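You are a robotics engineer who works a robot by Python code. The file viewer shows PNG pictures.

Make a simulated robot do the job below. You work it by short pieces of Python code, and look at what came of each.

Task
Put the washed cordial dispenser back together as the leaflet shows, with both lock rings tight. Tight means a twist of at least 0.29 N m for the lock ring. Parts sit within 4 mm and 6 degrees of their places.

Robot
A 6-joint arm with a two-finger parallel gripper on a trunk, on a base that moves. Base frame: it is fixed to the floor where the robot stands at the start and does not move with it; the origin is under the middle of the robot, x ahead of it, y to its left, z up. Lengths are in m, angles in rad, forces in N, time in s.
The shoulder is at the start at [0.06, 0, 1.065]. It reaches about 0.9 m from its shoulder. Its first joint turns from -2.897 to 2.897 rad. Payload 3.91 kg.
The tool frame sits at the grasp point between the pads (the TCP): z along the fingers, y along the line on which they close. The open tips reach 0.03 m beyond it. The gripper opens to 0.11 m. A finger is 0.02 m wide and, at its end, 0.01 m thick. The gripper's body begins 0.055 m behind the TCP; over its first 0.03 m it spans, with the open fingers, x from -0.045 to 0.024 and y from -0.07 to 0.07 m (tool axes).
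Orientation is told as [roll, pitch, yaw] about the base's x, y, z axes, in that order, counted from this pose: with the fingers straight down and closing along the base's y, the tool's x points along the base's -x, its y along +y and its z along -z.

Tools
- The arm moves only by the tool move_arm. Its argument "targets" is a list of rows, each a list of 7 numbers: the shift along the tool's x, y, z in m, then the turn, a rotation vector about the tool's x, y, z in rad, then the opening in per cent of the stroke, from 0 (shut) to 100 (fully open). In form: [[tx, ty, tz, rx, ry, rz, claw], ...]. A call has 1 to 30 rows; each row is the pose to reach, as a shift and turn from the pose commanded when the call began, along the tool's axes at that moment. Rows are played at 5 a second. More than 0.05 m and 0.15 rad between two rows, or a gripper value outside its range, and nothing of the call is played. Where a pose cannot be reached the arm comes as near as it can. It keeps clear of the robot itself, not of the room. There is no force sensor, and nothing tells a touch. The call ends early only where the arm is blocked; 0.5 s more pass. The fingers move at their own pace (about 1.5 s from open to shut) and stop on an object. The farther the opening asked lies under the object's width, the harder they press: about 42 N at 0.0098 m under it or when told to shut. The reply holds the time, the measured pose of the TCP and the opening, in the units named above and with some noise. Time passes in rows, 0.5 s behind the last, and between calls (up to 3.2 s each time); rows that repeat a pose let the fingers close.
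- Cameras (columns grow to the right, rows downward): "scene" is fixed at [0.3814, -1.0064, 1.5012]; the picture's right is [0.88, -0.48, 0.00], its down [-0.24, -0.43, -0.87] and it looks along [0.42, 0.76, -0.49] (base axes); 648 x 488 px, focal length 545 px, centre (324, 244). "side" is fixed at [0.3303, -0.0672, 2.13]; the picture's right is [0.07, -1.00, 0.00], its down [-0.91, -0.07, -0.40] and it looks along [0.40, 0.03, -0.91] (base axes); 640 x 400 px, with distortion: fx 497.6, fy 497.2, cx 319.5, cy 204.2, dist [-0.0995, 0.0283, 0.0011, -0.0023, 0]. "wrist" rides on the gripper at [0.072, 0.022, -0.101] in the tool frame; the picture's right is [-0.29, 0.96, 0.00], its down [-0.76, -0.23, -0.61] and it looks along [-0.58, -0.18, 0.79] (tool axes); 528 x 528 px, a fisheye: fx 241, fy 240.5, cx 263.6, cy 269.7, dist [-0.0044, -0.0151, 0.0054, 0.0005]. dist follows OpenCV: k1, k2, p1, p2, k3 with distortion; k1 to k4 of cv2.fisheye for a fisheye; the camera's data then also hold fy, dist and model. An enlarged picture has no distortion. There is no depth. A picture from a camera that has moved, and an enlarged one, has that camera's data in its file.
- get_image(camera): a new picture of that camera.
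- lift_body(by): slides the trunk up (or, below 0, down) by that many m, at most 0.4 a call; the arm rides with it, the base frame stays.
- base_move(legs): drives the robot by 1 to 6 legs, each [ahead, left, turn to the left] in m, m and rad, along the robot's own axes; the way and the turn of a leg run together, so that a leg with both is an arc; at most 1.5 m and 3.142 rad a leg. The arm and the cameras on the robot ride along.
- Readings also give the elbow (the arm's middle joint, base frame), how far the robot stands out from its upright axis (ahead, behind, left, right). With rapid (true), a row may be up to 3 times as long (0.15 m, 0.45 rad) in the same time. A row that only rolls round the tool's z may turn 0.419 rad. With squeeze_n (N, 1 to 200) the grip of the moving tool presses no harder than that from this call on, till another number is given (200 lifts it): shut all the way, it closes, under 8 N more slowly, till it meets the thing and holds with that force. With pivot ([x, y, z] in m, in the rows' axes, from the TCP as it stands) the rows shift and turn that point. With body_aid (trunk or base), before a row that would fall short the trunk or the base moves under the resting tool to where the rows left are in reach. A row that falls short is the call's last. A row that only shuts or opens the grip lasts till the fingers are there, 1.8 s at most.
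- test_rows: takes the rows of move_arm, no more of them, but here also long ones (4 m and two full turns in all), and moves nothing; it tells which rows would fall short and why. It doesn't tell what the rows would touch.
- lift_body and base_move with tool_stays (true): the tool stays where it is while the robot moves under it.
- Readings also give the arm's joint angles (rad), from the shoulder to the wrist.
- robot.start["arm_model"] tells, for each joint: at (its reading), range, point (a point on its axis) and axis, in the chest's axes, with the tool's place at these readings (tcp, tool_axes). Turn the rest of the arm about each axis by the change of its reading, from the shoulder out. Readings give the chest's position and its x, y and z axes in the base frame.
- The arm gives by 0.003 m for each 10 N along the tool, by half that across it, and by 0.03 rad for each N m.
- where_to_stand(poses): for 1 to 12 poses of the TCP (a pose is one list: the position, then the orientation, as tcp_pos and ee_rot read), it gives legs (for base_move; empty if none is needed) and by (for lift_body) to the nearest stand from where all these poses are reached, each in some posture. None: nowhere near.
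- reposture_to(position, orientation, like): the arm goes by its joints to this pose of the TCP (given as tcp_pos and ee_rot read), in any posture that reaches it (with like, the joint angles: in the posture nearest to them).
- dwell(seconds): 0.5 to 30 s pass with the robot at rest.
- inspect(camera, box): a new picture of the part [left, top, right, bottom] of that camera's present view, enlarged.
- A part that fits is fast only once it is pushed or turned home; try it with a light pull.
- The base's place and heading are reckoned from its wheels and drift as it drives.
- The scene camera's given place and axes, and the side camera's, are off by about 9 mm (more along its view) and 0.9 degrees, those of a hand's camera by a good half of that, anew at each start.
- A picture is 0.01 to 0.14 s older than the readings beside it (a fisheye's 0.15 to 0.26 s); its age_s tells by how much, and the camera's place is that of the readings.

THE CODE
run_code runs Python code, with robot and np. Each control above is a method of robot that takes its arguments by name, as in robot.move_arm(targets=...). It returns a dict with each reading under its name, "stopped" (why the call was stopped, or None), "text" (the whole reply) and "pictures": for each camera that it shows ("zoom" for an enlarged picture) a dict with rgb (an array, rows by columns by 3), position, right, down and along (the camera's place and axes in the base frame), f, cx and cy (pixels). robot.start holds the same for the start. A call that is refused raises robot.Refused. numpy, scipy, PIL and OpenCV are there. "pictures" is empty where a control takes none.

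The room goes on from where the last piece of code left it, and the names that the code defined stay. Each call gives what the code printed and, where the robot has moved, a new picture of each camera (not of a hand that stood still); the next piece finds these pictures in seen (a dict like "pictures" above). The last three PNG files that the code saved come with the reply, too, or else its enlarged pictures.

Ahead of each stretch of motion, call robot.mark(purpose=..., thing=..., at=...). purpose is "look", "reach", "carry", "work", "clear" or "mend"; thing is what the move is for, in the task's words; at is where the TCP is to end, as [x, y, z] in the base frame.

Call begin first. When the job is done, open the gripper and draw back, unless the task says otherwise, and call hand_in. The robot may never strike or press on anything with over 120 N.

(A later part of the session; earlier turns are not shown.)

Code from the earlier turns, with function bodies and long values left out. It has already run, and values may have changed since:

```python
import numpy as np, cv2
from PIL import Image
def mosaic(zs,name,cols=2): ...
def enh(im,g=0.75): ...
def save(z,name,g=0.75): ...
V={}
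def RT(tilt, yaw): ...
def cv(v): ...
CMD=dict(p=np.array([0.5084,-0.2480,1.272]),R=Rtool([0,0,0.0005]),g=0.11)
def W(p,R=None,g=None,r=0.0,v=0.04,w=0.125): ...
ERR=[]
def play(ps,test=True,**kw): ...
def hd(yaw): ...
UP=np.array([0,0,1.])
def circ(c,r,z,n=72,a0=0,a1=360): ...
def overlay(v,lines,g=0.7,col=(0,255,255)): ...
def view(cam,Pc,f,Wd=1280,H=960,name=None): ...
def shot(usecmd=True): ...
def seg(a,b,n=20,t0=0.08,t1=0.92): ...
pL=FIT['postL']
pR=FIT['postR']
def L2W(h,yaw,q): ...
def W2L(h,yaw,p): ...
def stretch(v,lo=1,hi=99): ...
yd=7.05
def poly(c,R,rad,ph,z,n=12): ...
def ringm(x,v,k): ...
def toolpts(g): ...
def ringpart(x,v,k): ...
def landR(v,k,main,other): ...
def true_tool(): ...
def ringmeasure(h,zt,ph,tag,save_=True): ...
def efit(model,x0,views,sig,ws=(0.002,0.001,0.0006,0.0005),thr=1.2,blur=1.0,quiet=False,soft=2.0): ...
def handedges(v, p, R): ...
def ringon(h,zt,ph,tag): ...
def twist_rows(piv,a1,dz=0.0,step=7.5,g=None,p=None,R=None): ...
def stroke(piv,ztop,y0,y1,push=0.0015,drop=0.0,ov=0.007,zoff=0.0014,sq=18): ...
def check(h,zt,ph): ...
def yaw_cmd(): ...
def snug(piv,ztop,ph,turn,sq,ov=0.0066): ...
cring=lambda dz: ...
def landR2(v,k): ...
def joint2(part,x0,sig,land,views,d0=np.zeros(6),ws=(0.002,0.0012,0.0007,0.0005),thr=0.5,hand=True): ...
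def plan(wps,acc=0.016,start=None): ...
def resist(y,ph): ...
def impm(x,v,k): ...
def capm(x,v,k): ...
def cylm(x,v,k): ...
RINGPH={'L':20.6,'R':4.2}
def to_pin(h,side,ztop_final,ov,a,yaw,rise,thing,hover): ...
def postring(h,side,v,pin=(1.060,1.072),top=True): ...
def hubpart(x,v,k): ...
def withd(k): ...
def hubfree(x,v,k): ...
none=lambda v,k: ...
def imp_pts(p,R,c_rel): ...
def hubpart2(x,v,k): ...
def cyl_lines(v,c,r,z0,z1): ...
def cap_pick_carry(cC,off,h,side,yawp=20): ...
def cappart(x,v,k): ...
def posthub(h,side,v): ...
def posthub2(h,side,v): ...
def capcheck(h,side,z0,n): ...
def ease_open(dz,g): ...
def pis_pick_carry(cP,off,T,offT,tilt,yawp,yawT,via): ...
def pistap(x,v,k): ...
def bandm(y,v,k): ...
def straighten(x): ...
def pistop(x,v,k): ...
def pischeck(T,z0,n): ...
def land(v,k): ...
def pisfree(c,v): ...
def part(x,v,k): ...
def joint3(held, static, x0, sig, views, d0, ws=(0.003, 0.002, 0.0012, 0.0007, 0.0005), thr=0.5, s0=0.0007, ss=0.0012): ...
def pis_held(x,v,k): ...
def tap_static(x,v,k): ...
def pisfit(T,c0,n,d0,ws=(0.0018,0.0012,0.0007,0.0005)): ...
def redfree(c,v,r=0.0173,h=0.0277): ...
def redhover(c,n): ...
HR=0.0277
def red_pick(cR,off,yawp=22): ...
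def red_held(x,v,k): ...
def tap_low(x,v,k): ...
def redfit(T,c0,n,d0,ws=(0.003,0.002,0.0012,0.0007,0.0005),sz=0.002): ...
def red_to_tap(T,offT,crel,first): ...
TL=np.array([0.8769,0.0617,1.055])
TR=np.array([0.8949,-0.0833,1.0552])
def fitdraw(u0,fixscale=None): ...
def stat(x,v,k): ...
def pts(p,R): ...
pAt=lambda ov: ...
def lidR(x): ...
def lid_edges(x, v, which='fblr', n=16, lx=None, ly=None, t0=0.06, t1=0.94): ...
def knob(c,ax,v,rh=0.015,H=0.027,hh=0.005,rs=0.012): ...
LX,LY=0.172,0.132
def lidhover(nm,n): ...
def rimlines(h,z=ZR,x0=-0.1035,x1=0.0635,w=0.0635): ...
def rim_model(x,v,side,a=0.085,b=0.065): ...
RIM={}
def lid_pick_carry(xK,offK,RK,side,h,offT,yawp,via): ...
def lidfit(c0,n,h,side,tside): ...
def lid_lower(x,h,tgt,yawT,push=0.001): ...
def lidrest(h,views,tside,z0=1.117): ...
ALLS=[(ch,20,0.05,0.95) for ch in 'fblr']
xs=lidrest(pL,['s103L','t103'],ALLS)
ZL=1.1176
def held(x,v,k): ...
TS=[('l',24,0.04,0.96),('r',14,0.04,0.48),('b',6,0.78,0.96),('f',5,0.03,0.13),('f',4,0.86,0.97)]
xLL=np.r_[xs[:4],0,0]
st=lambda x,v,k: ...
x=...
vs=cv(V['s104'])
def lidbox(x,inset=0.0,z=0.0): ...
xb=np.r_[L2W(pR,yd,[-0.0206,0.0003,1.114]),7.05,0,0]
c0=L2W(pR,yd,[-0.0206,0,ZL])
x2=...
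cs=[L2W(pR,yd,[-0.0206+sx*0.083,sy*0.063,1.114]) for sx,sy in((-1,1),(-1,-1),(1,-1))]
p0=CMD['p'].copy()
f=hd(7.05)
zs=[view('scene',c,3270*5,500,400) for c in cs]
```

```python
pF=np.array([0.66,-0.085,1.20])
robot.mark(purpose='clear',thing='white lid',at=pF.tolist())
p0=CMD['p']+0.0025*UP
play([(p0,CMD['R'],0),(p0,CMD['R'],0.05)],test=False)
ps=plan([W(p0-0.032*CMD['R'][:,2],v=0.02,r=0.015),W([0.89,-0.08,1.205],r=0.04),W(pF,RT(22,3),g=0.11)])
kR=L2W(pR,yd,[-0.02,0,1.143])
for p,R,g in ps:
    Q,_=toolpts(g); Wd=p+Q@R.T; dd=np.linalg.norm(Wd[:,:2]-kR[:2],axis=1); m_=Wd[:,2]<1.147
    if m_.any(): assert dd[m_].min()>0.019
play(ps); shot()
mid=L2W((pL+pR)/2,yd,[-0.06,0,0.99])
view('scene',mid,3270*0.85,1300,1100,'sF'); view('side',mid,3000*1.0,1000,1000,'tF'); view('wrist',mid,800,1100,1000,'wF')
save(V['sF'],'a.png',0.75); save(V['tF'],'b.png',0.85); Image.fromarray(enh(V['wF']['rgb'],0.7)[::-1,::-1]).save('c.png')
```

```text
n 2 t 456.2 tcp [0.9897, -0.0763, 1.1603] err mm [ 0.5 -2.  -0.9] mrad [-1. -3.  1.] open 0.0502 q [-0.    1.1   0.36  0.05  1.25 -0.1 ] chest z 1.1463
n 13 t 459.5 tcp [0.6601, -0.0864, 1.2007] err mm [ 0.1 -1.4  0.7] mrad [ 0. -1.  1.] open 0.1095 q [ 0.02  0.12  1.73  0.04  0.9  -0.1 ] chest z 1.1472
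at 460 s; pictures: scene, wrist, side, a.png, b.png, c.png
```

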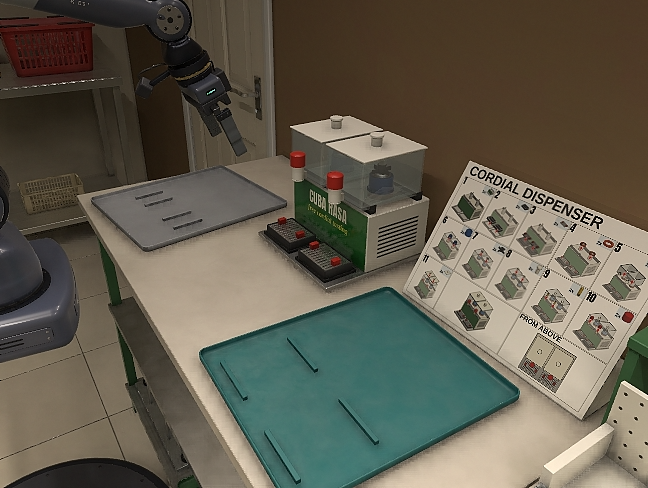

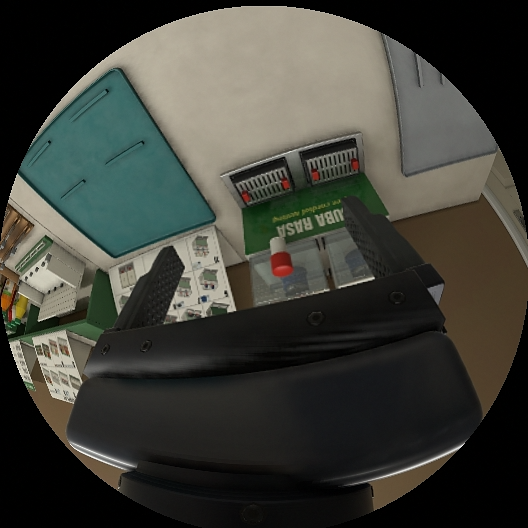

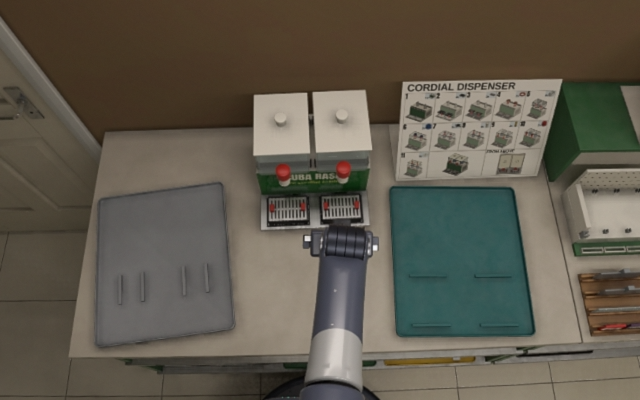

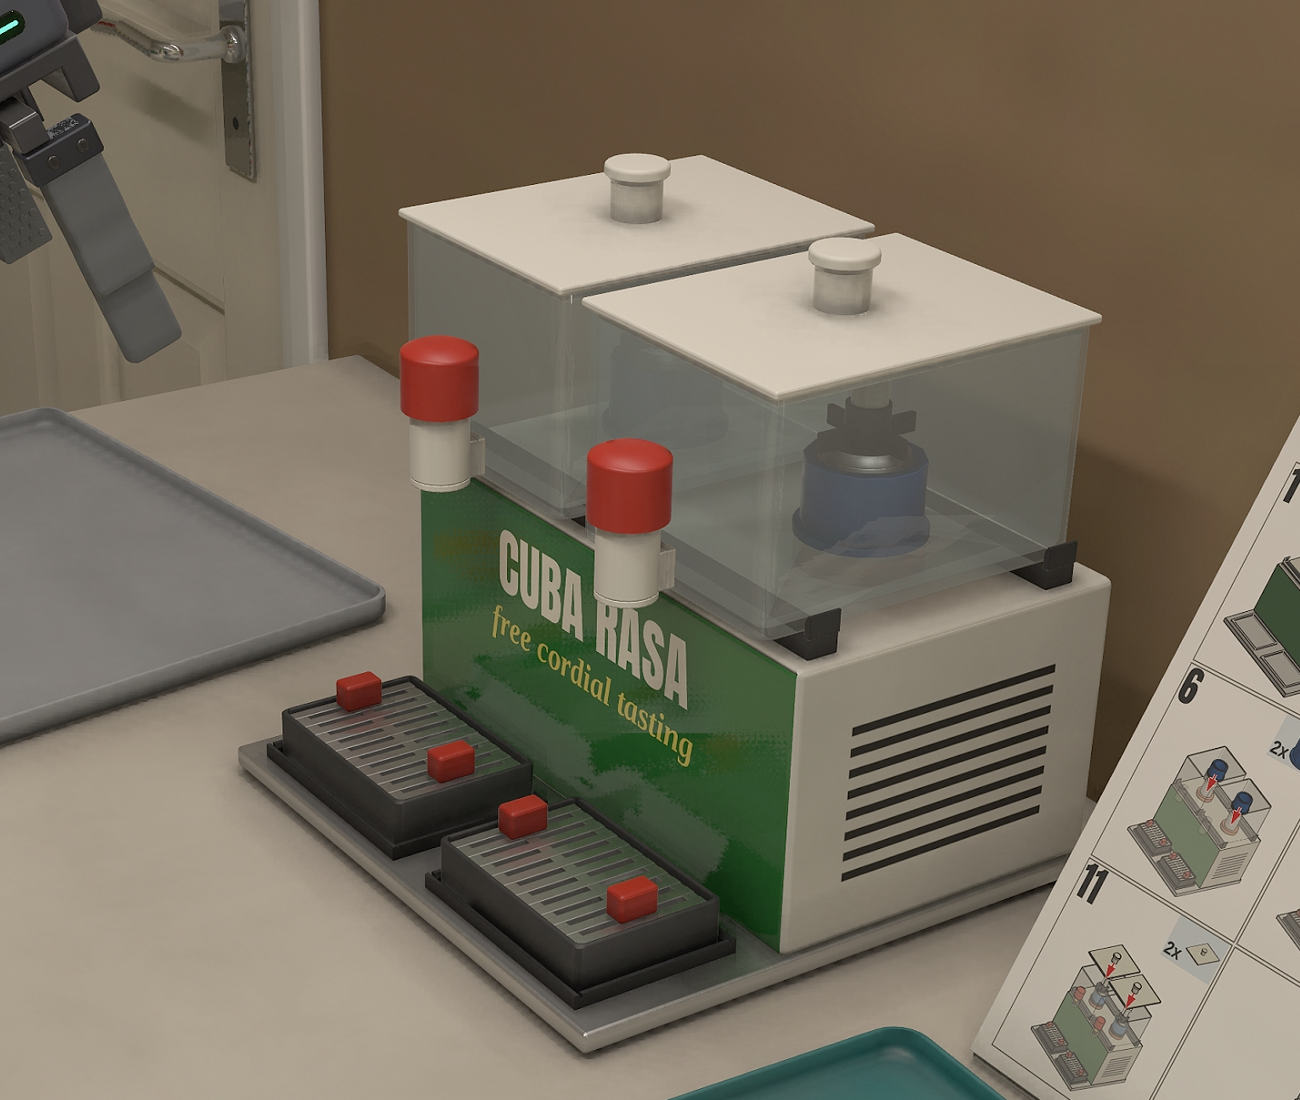

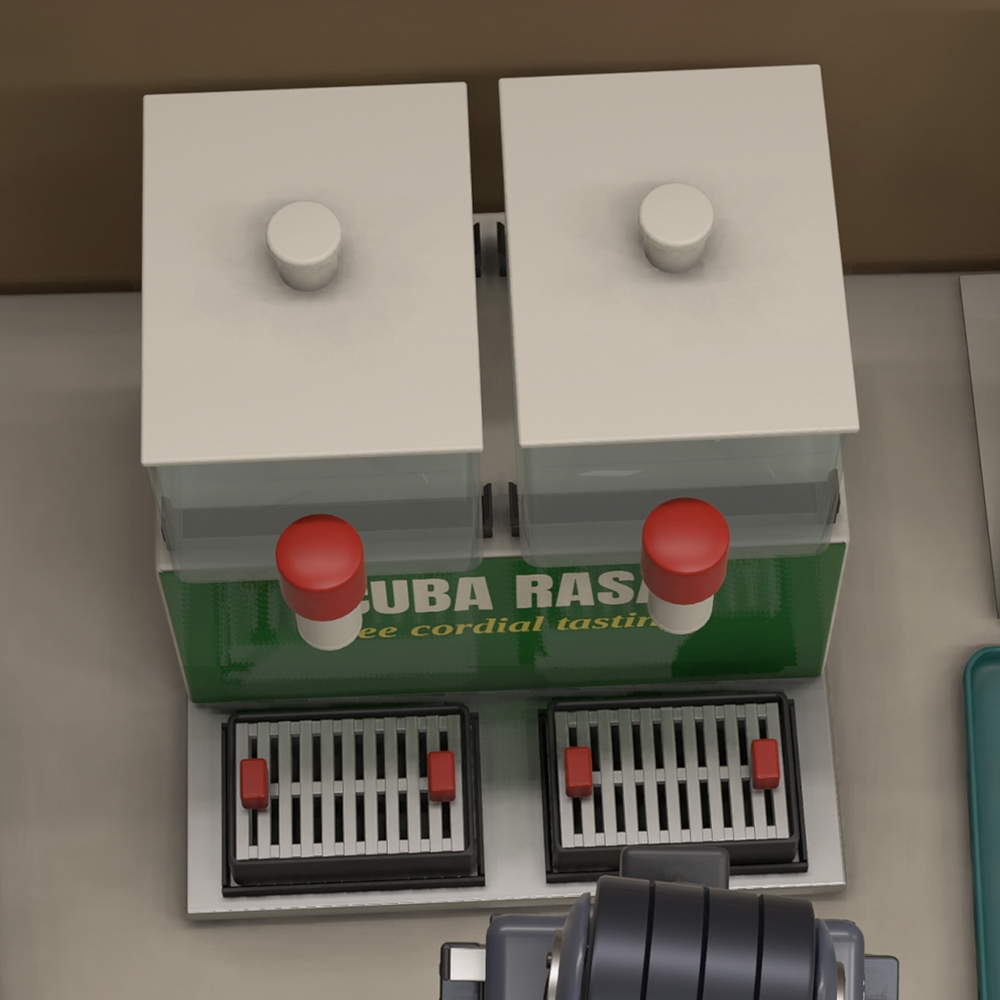

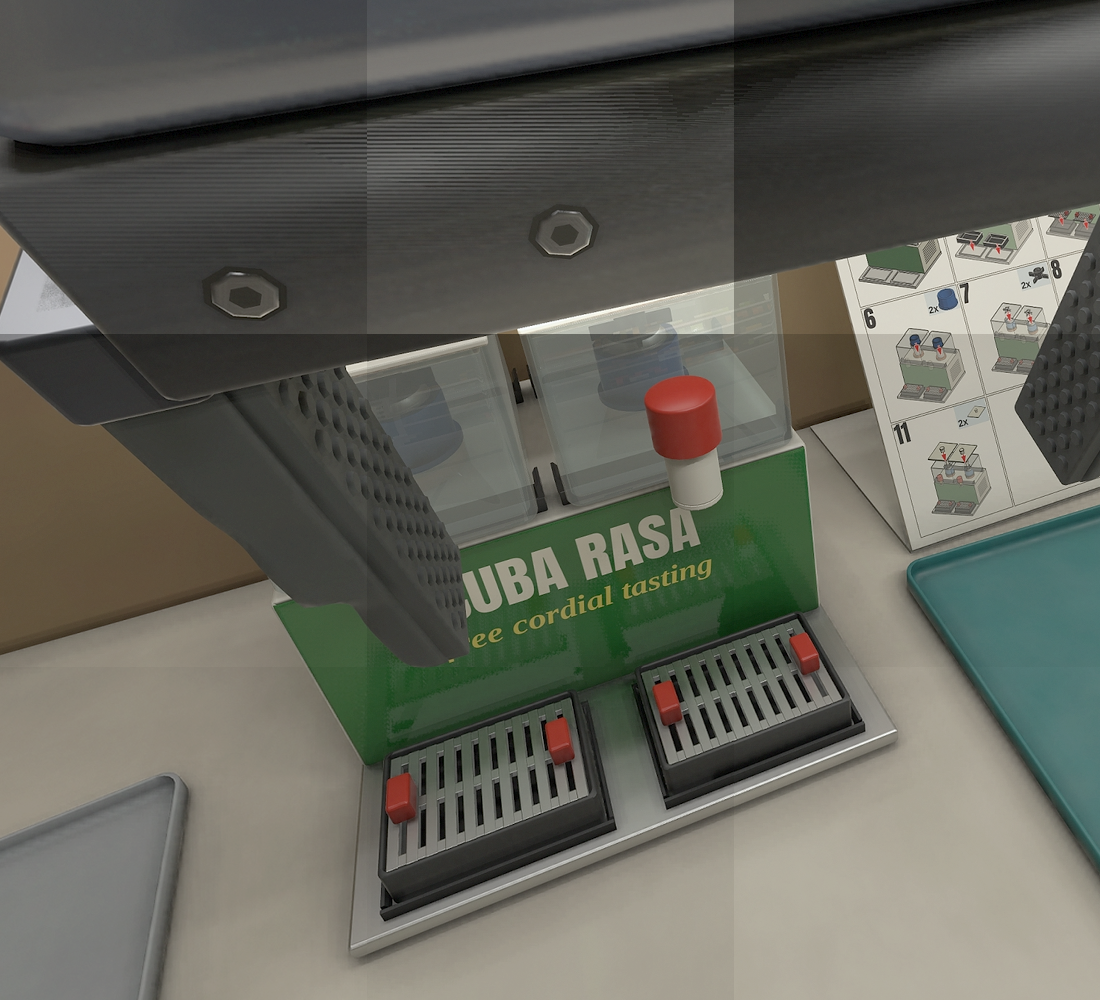

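```python
for s,h,T in(('L',pL,TL),('R',pR,TR)):
    c=L2W(h,yd,[-0.02,0,1.117]); view('side',c,3000*1.6,900,900,'tE'); view('scene',c,3270*1.85,1500,700,'sE')
    print(s,'lid'); lidrest(h,['sE','tE'],ALLS,1.1178)
    view('scene',T,3270*2.6,600,800,'sE2'); xr=efit(lambda x,v,k:np.concatenate([redfree(x[:3],v)[:32],tap_low(np.r_[0,0,0,0,0,x[3:]],v,k)]),np.r_[T[:2],1.0746,T],['sE2'],[0.0005,0.0005,0.001,0.0002,0.0002,0.0002],quiet=True); print(s,'red cap overlap mm',round(-(xr[2]-HR-xr[5])*1000,2))
ims=[]
for s,h in(('L',pL),('R',pR)):
    zs=[view('scene',np.r_[h[:2],1.045],3270*2.4,700,650) for _ in range(4)]; v=dict(cv(zs[0])); v['rgb']=np.mean([z['rgb'].astype(float) for z in zs],0).astype(np.uint8)
    c=np.r_[h[:2],1.048]; ims.append(overlay(stretch(v),[poly(c,np.eye(3),0.0261,RINGPH[s],0),circ(h,0.03,1.0132,36,180,330),circ(h,0.0099,1.0722)],1))
mosaic(ims,'a.png')
```

```text
L lid
  sE n 52 / 52 med|e| mm 0.04
  tE n 79 / 80 med|e| mm 0.14
[ 0.9807  0.074   1.1177  7.0787 -0.0005  0.0003] local mm [ -20.6525   -0.4336 1117.7442]
L red cap overlap mm 8.14
R lid
  sE n 52 / 52 med|e| mm 0.05
  tE n 76 / 80 med|e| mm 0.12
[ 1.     -0.0697  1.1177  7.2972 -0.0011 -0.0004] local mm [ -19.2169    0.3673 1117.7022]
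R red cap overlap mm 8.13
at 460 s; pictures: a.png
```

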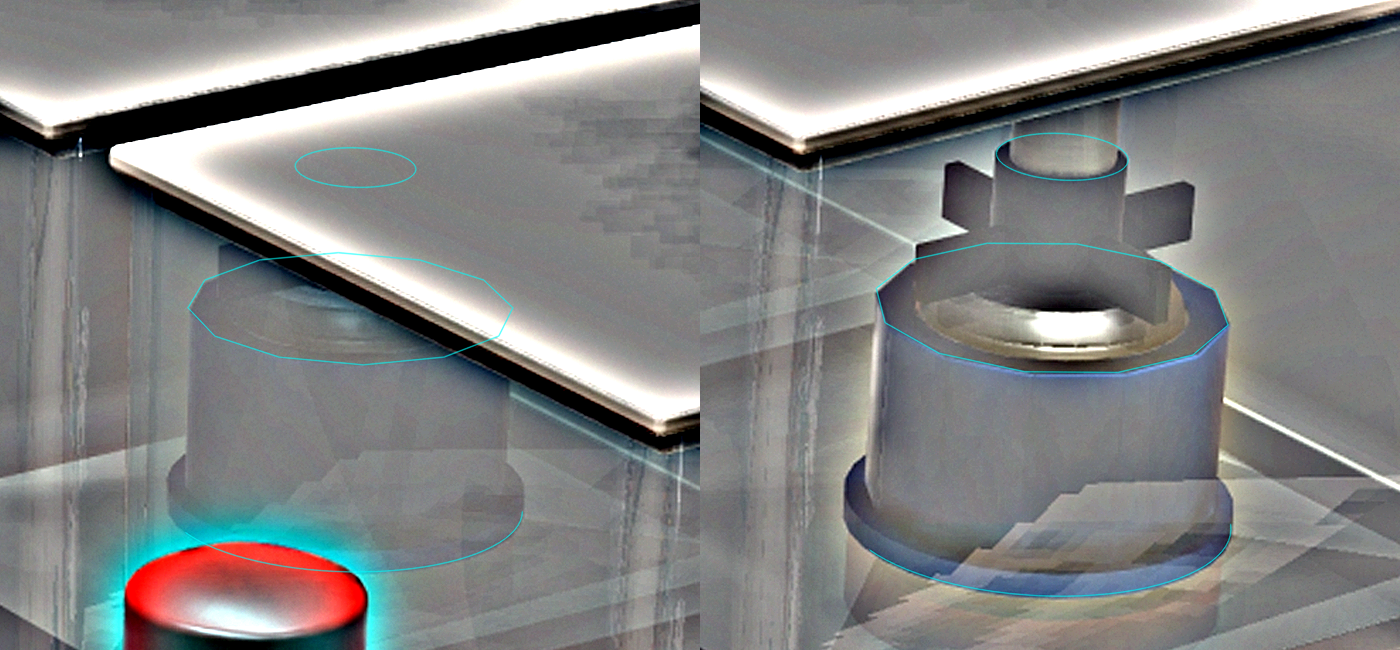

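Request:
hand_in()

```text
Handed in.
```

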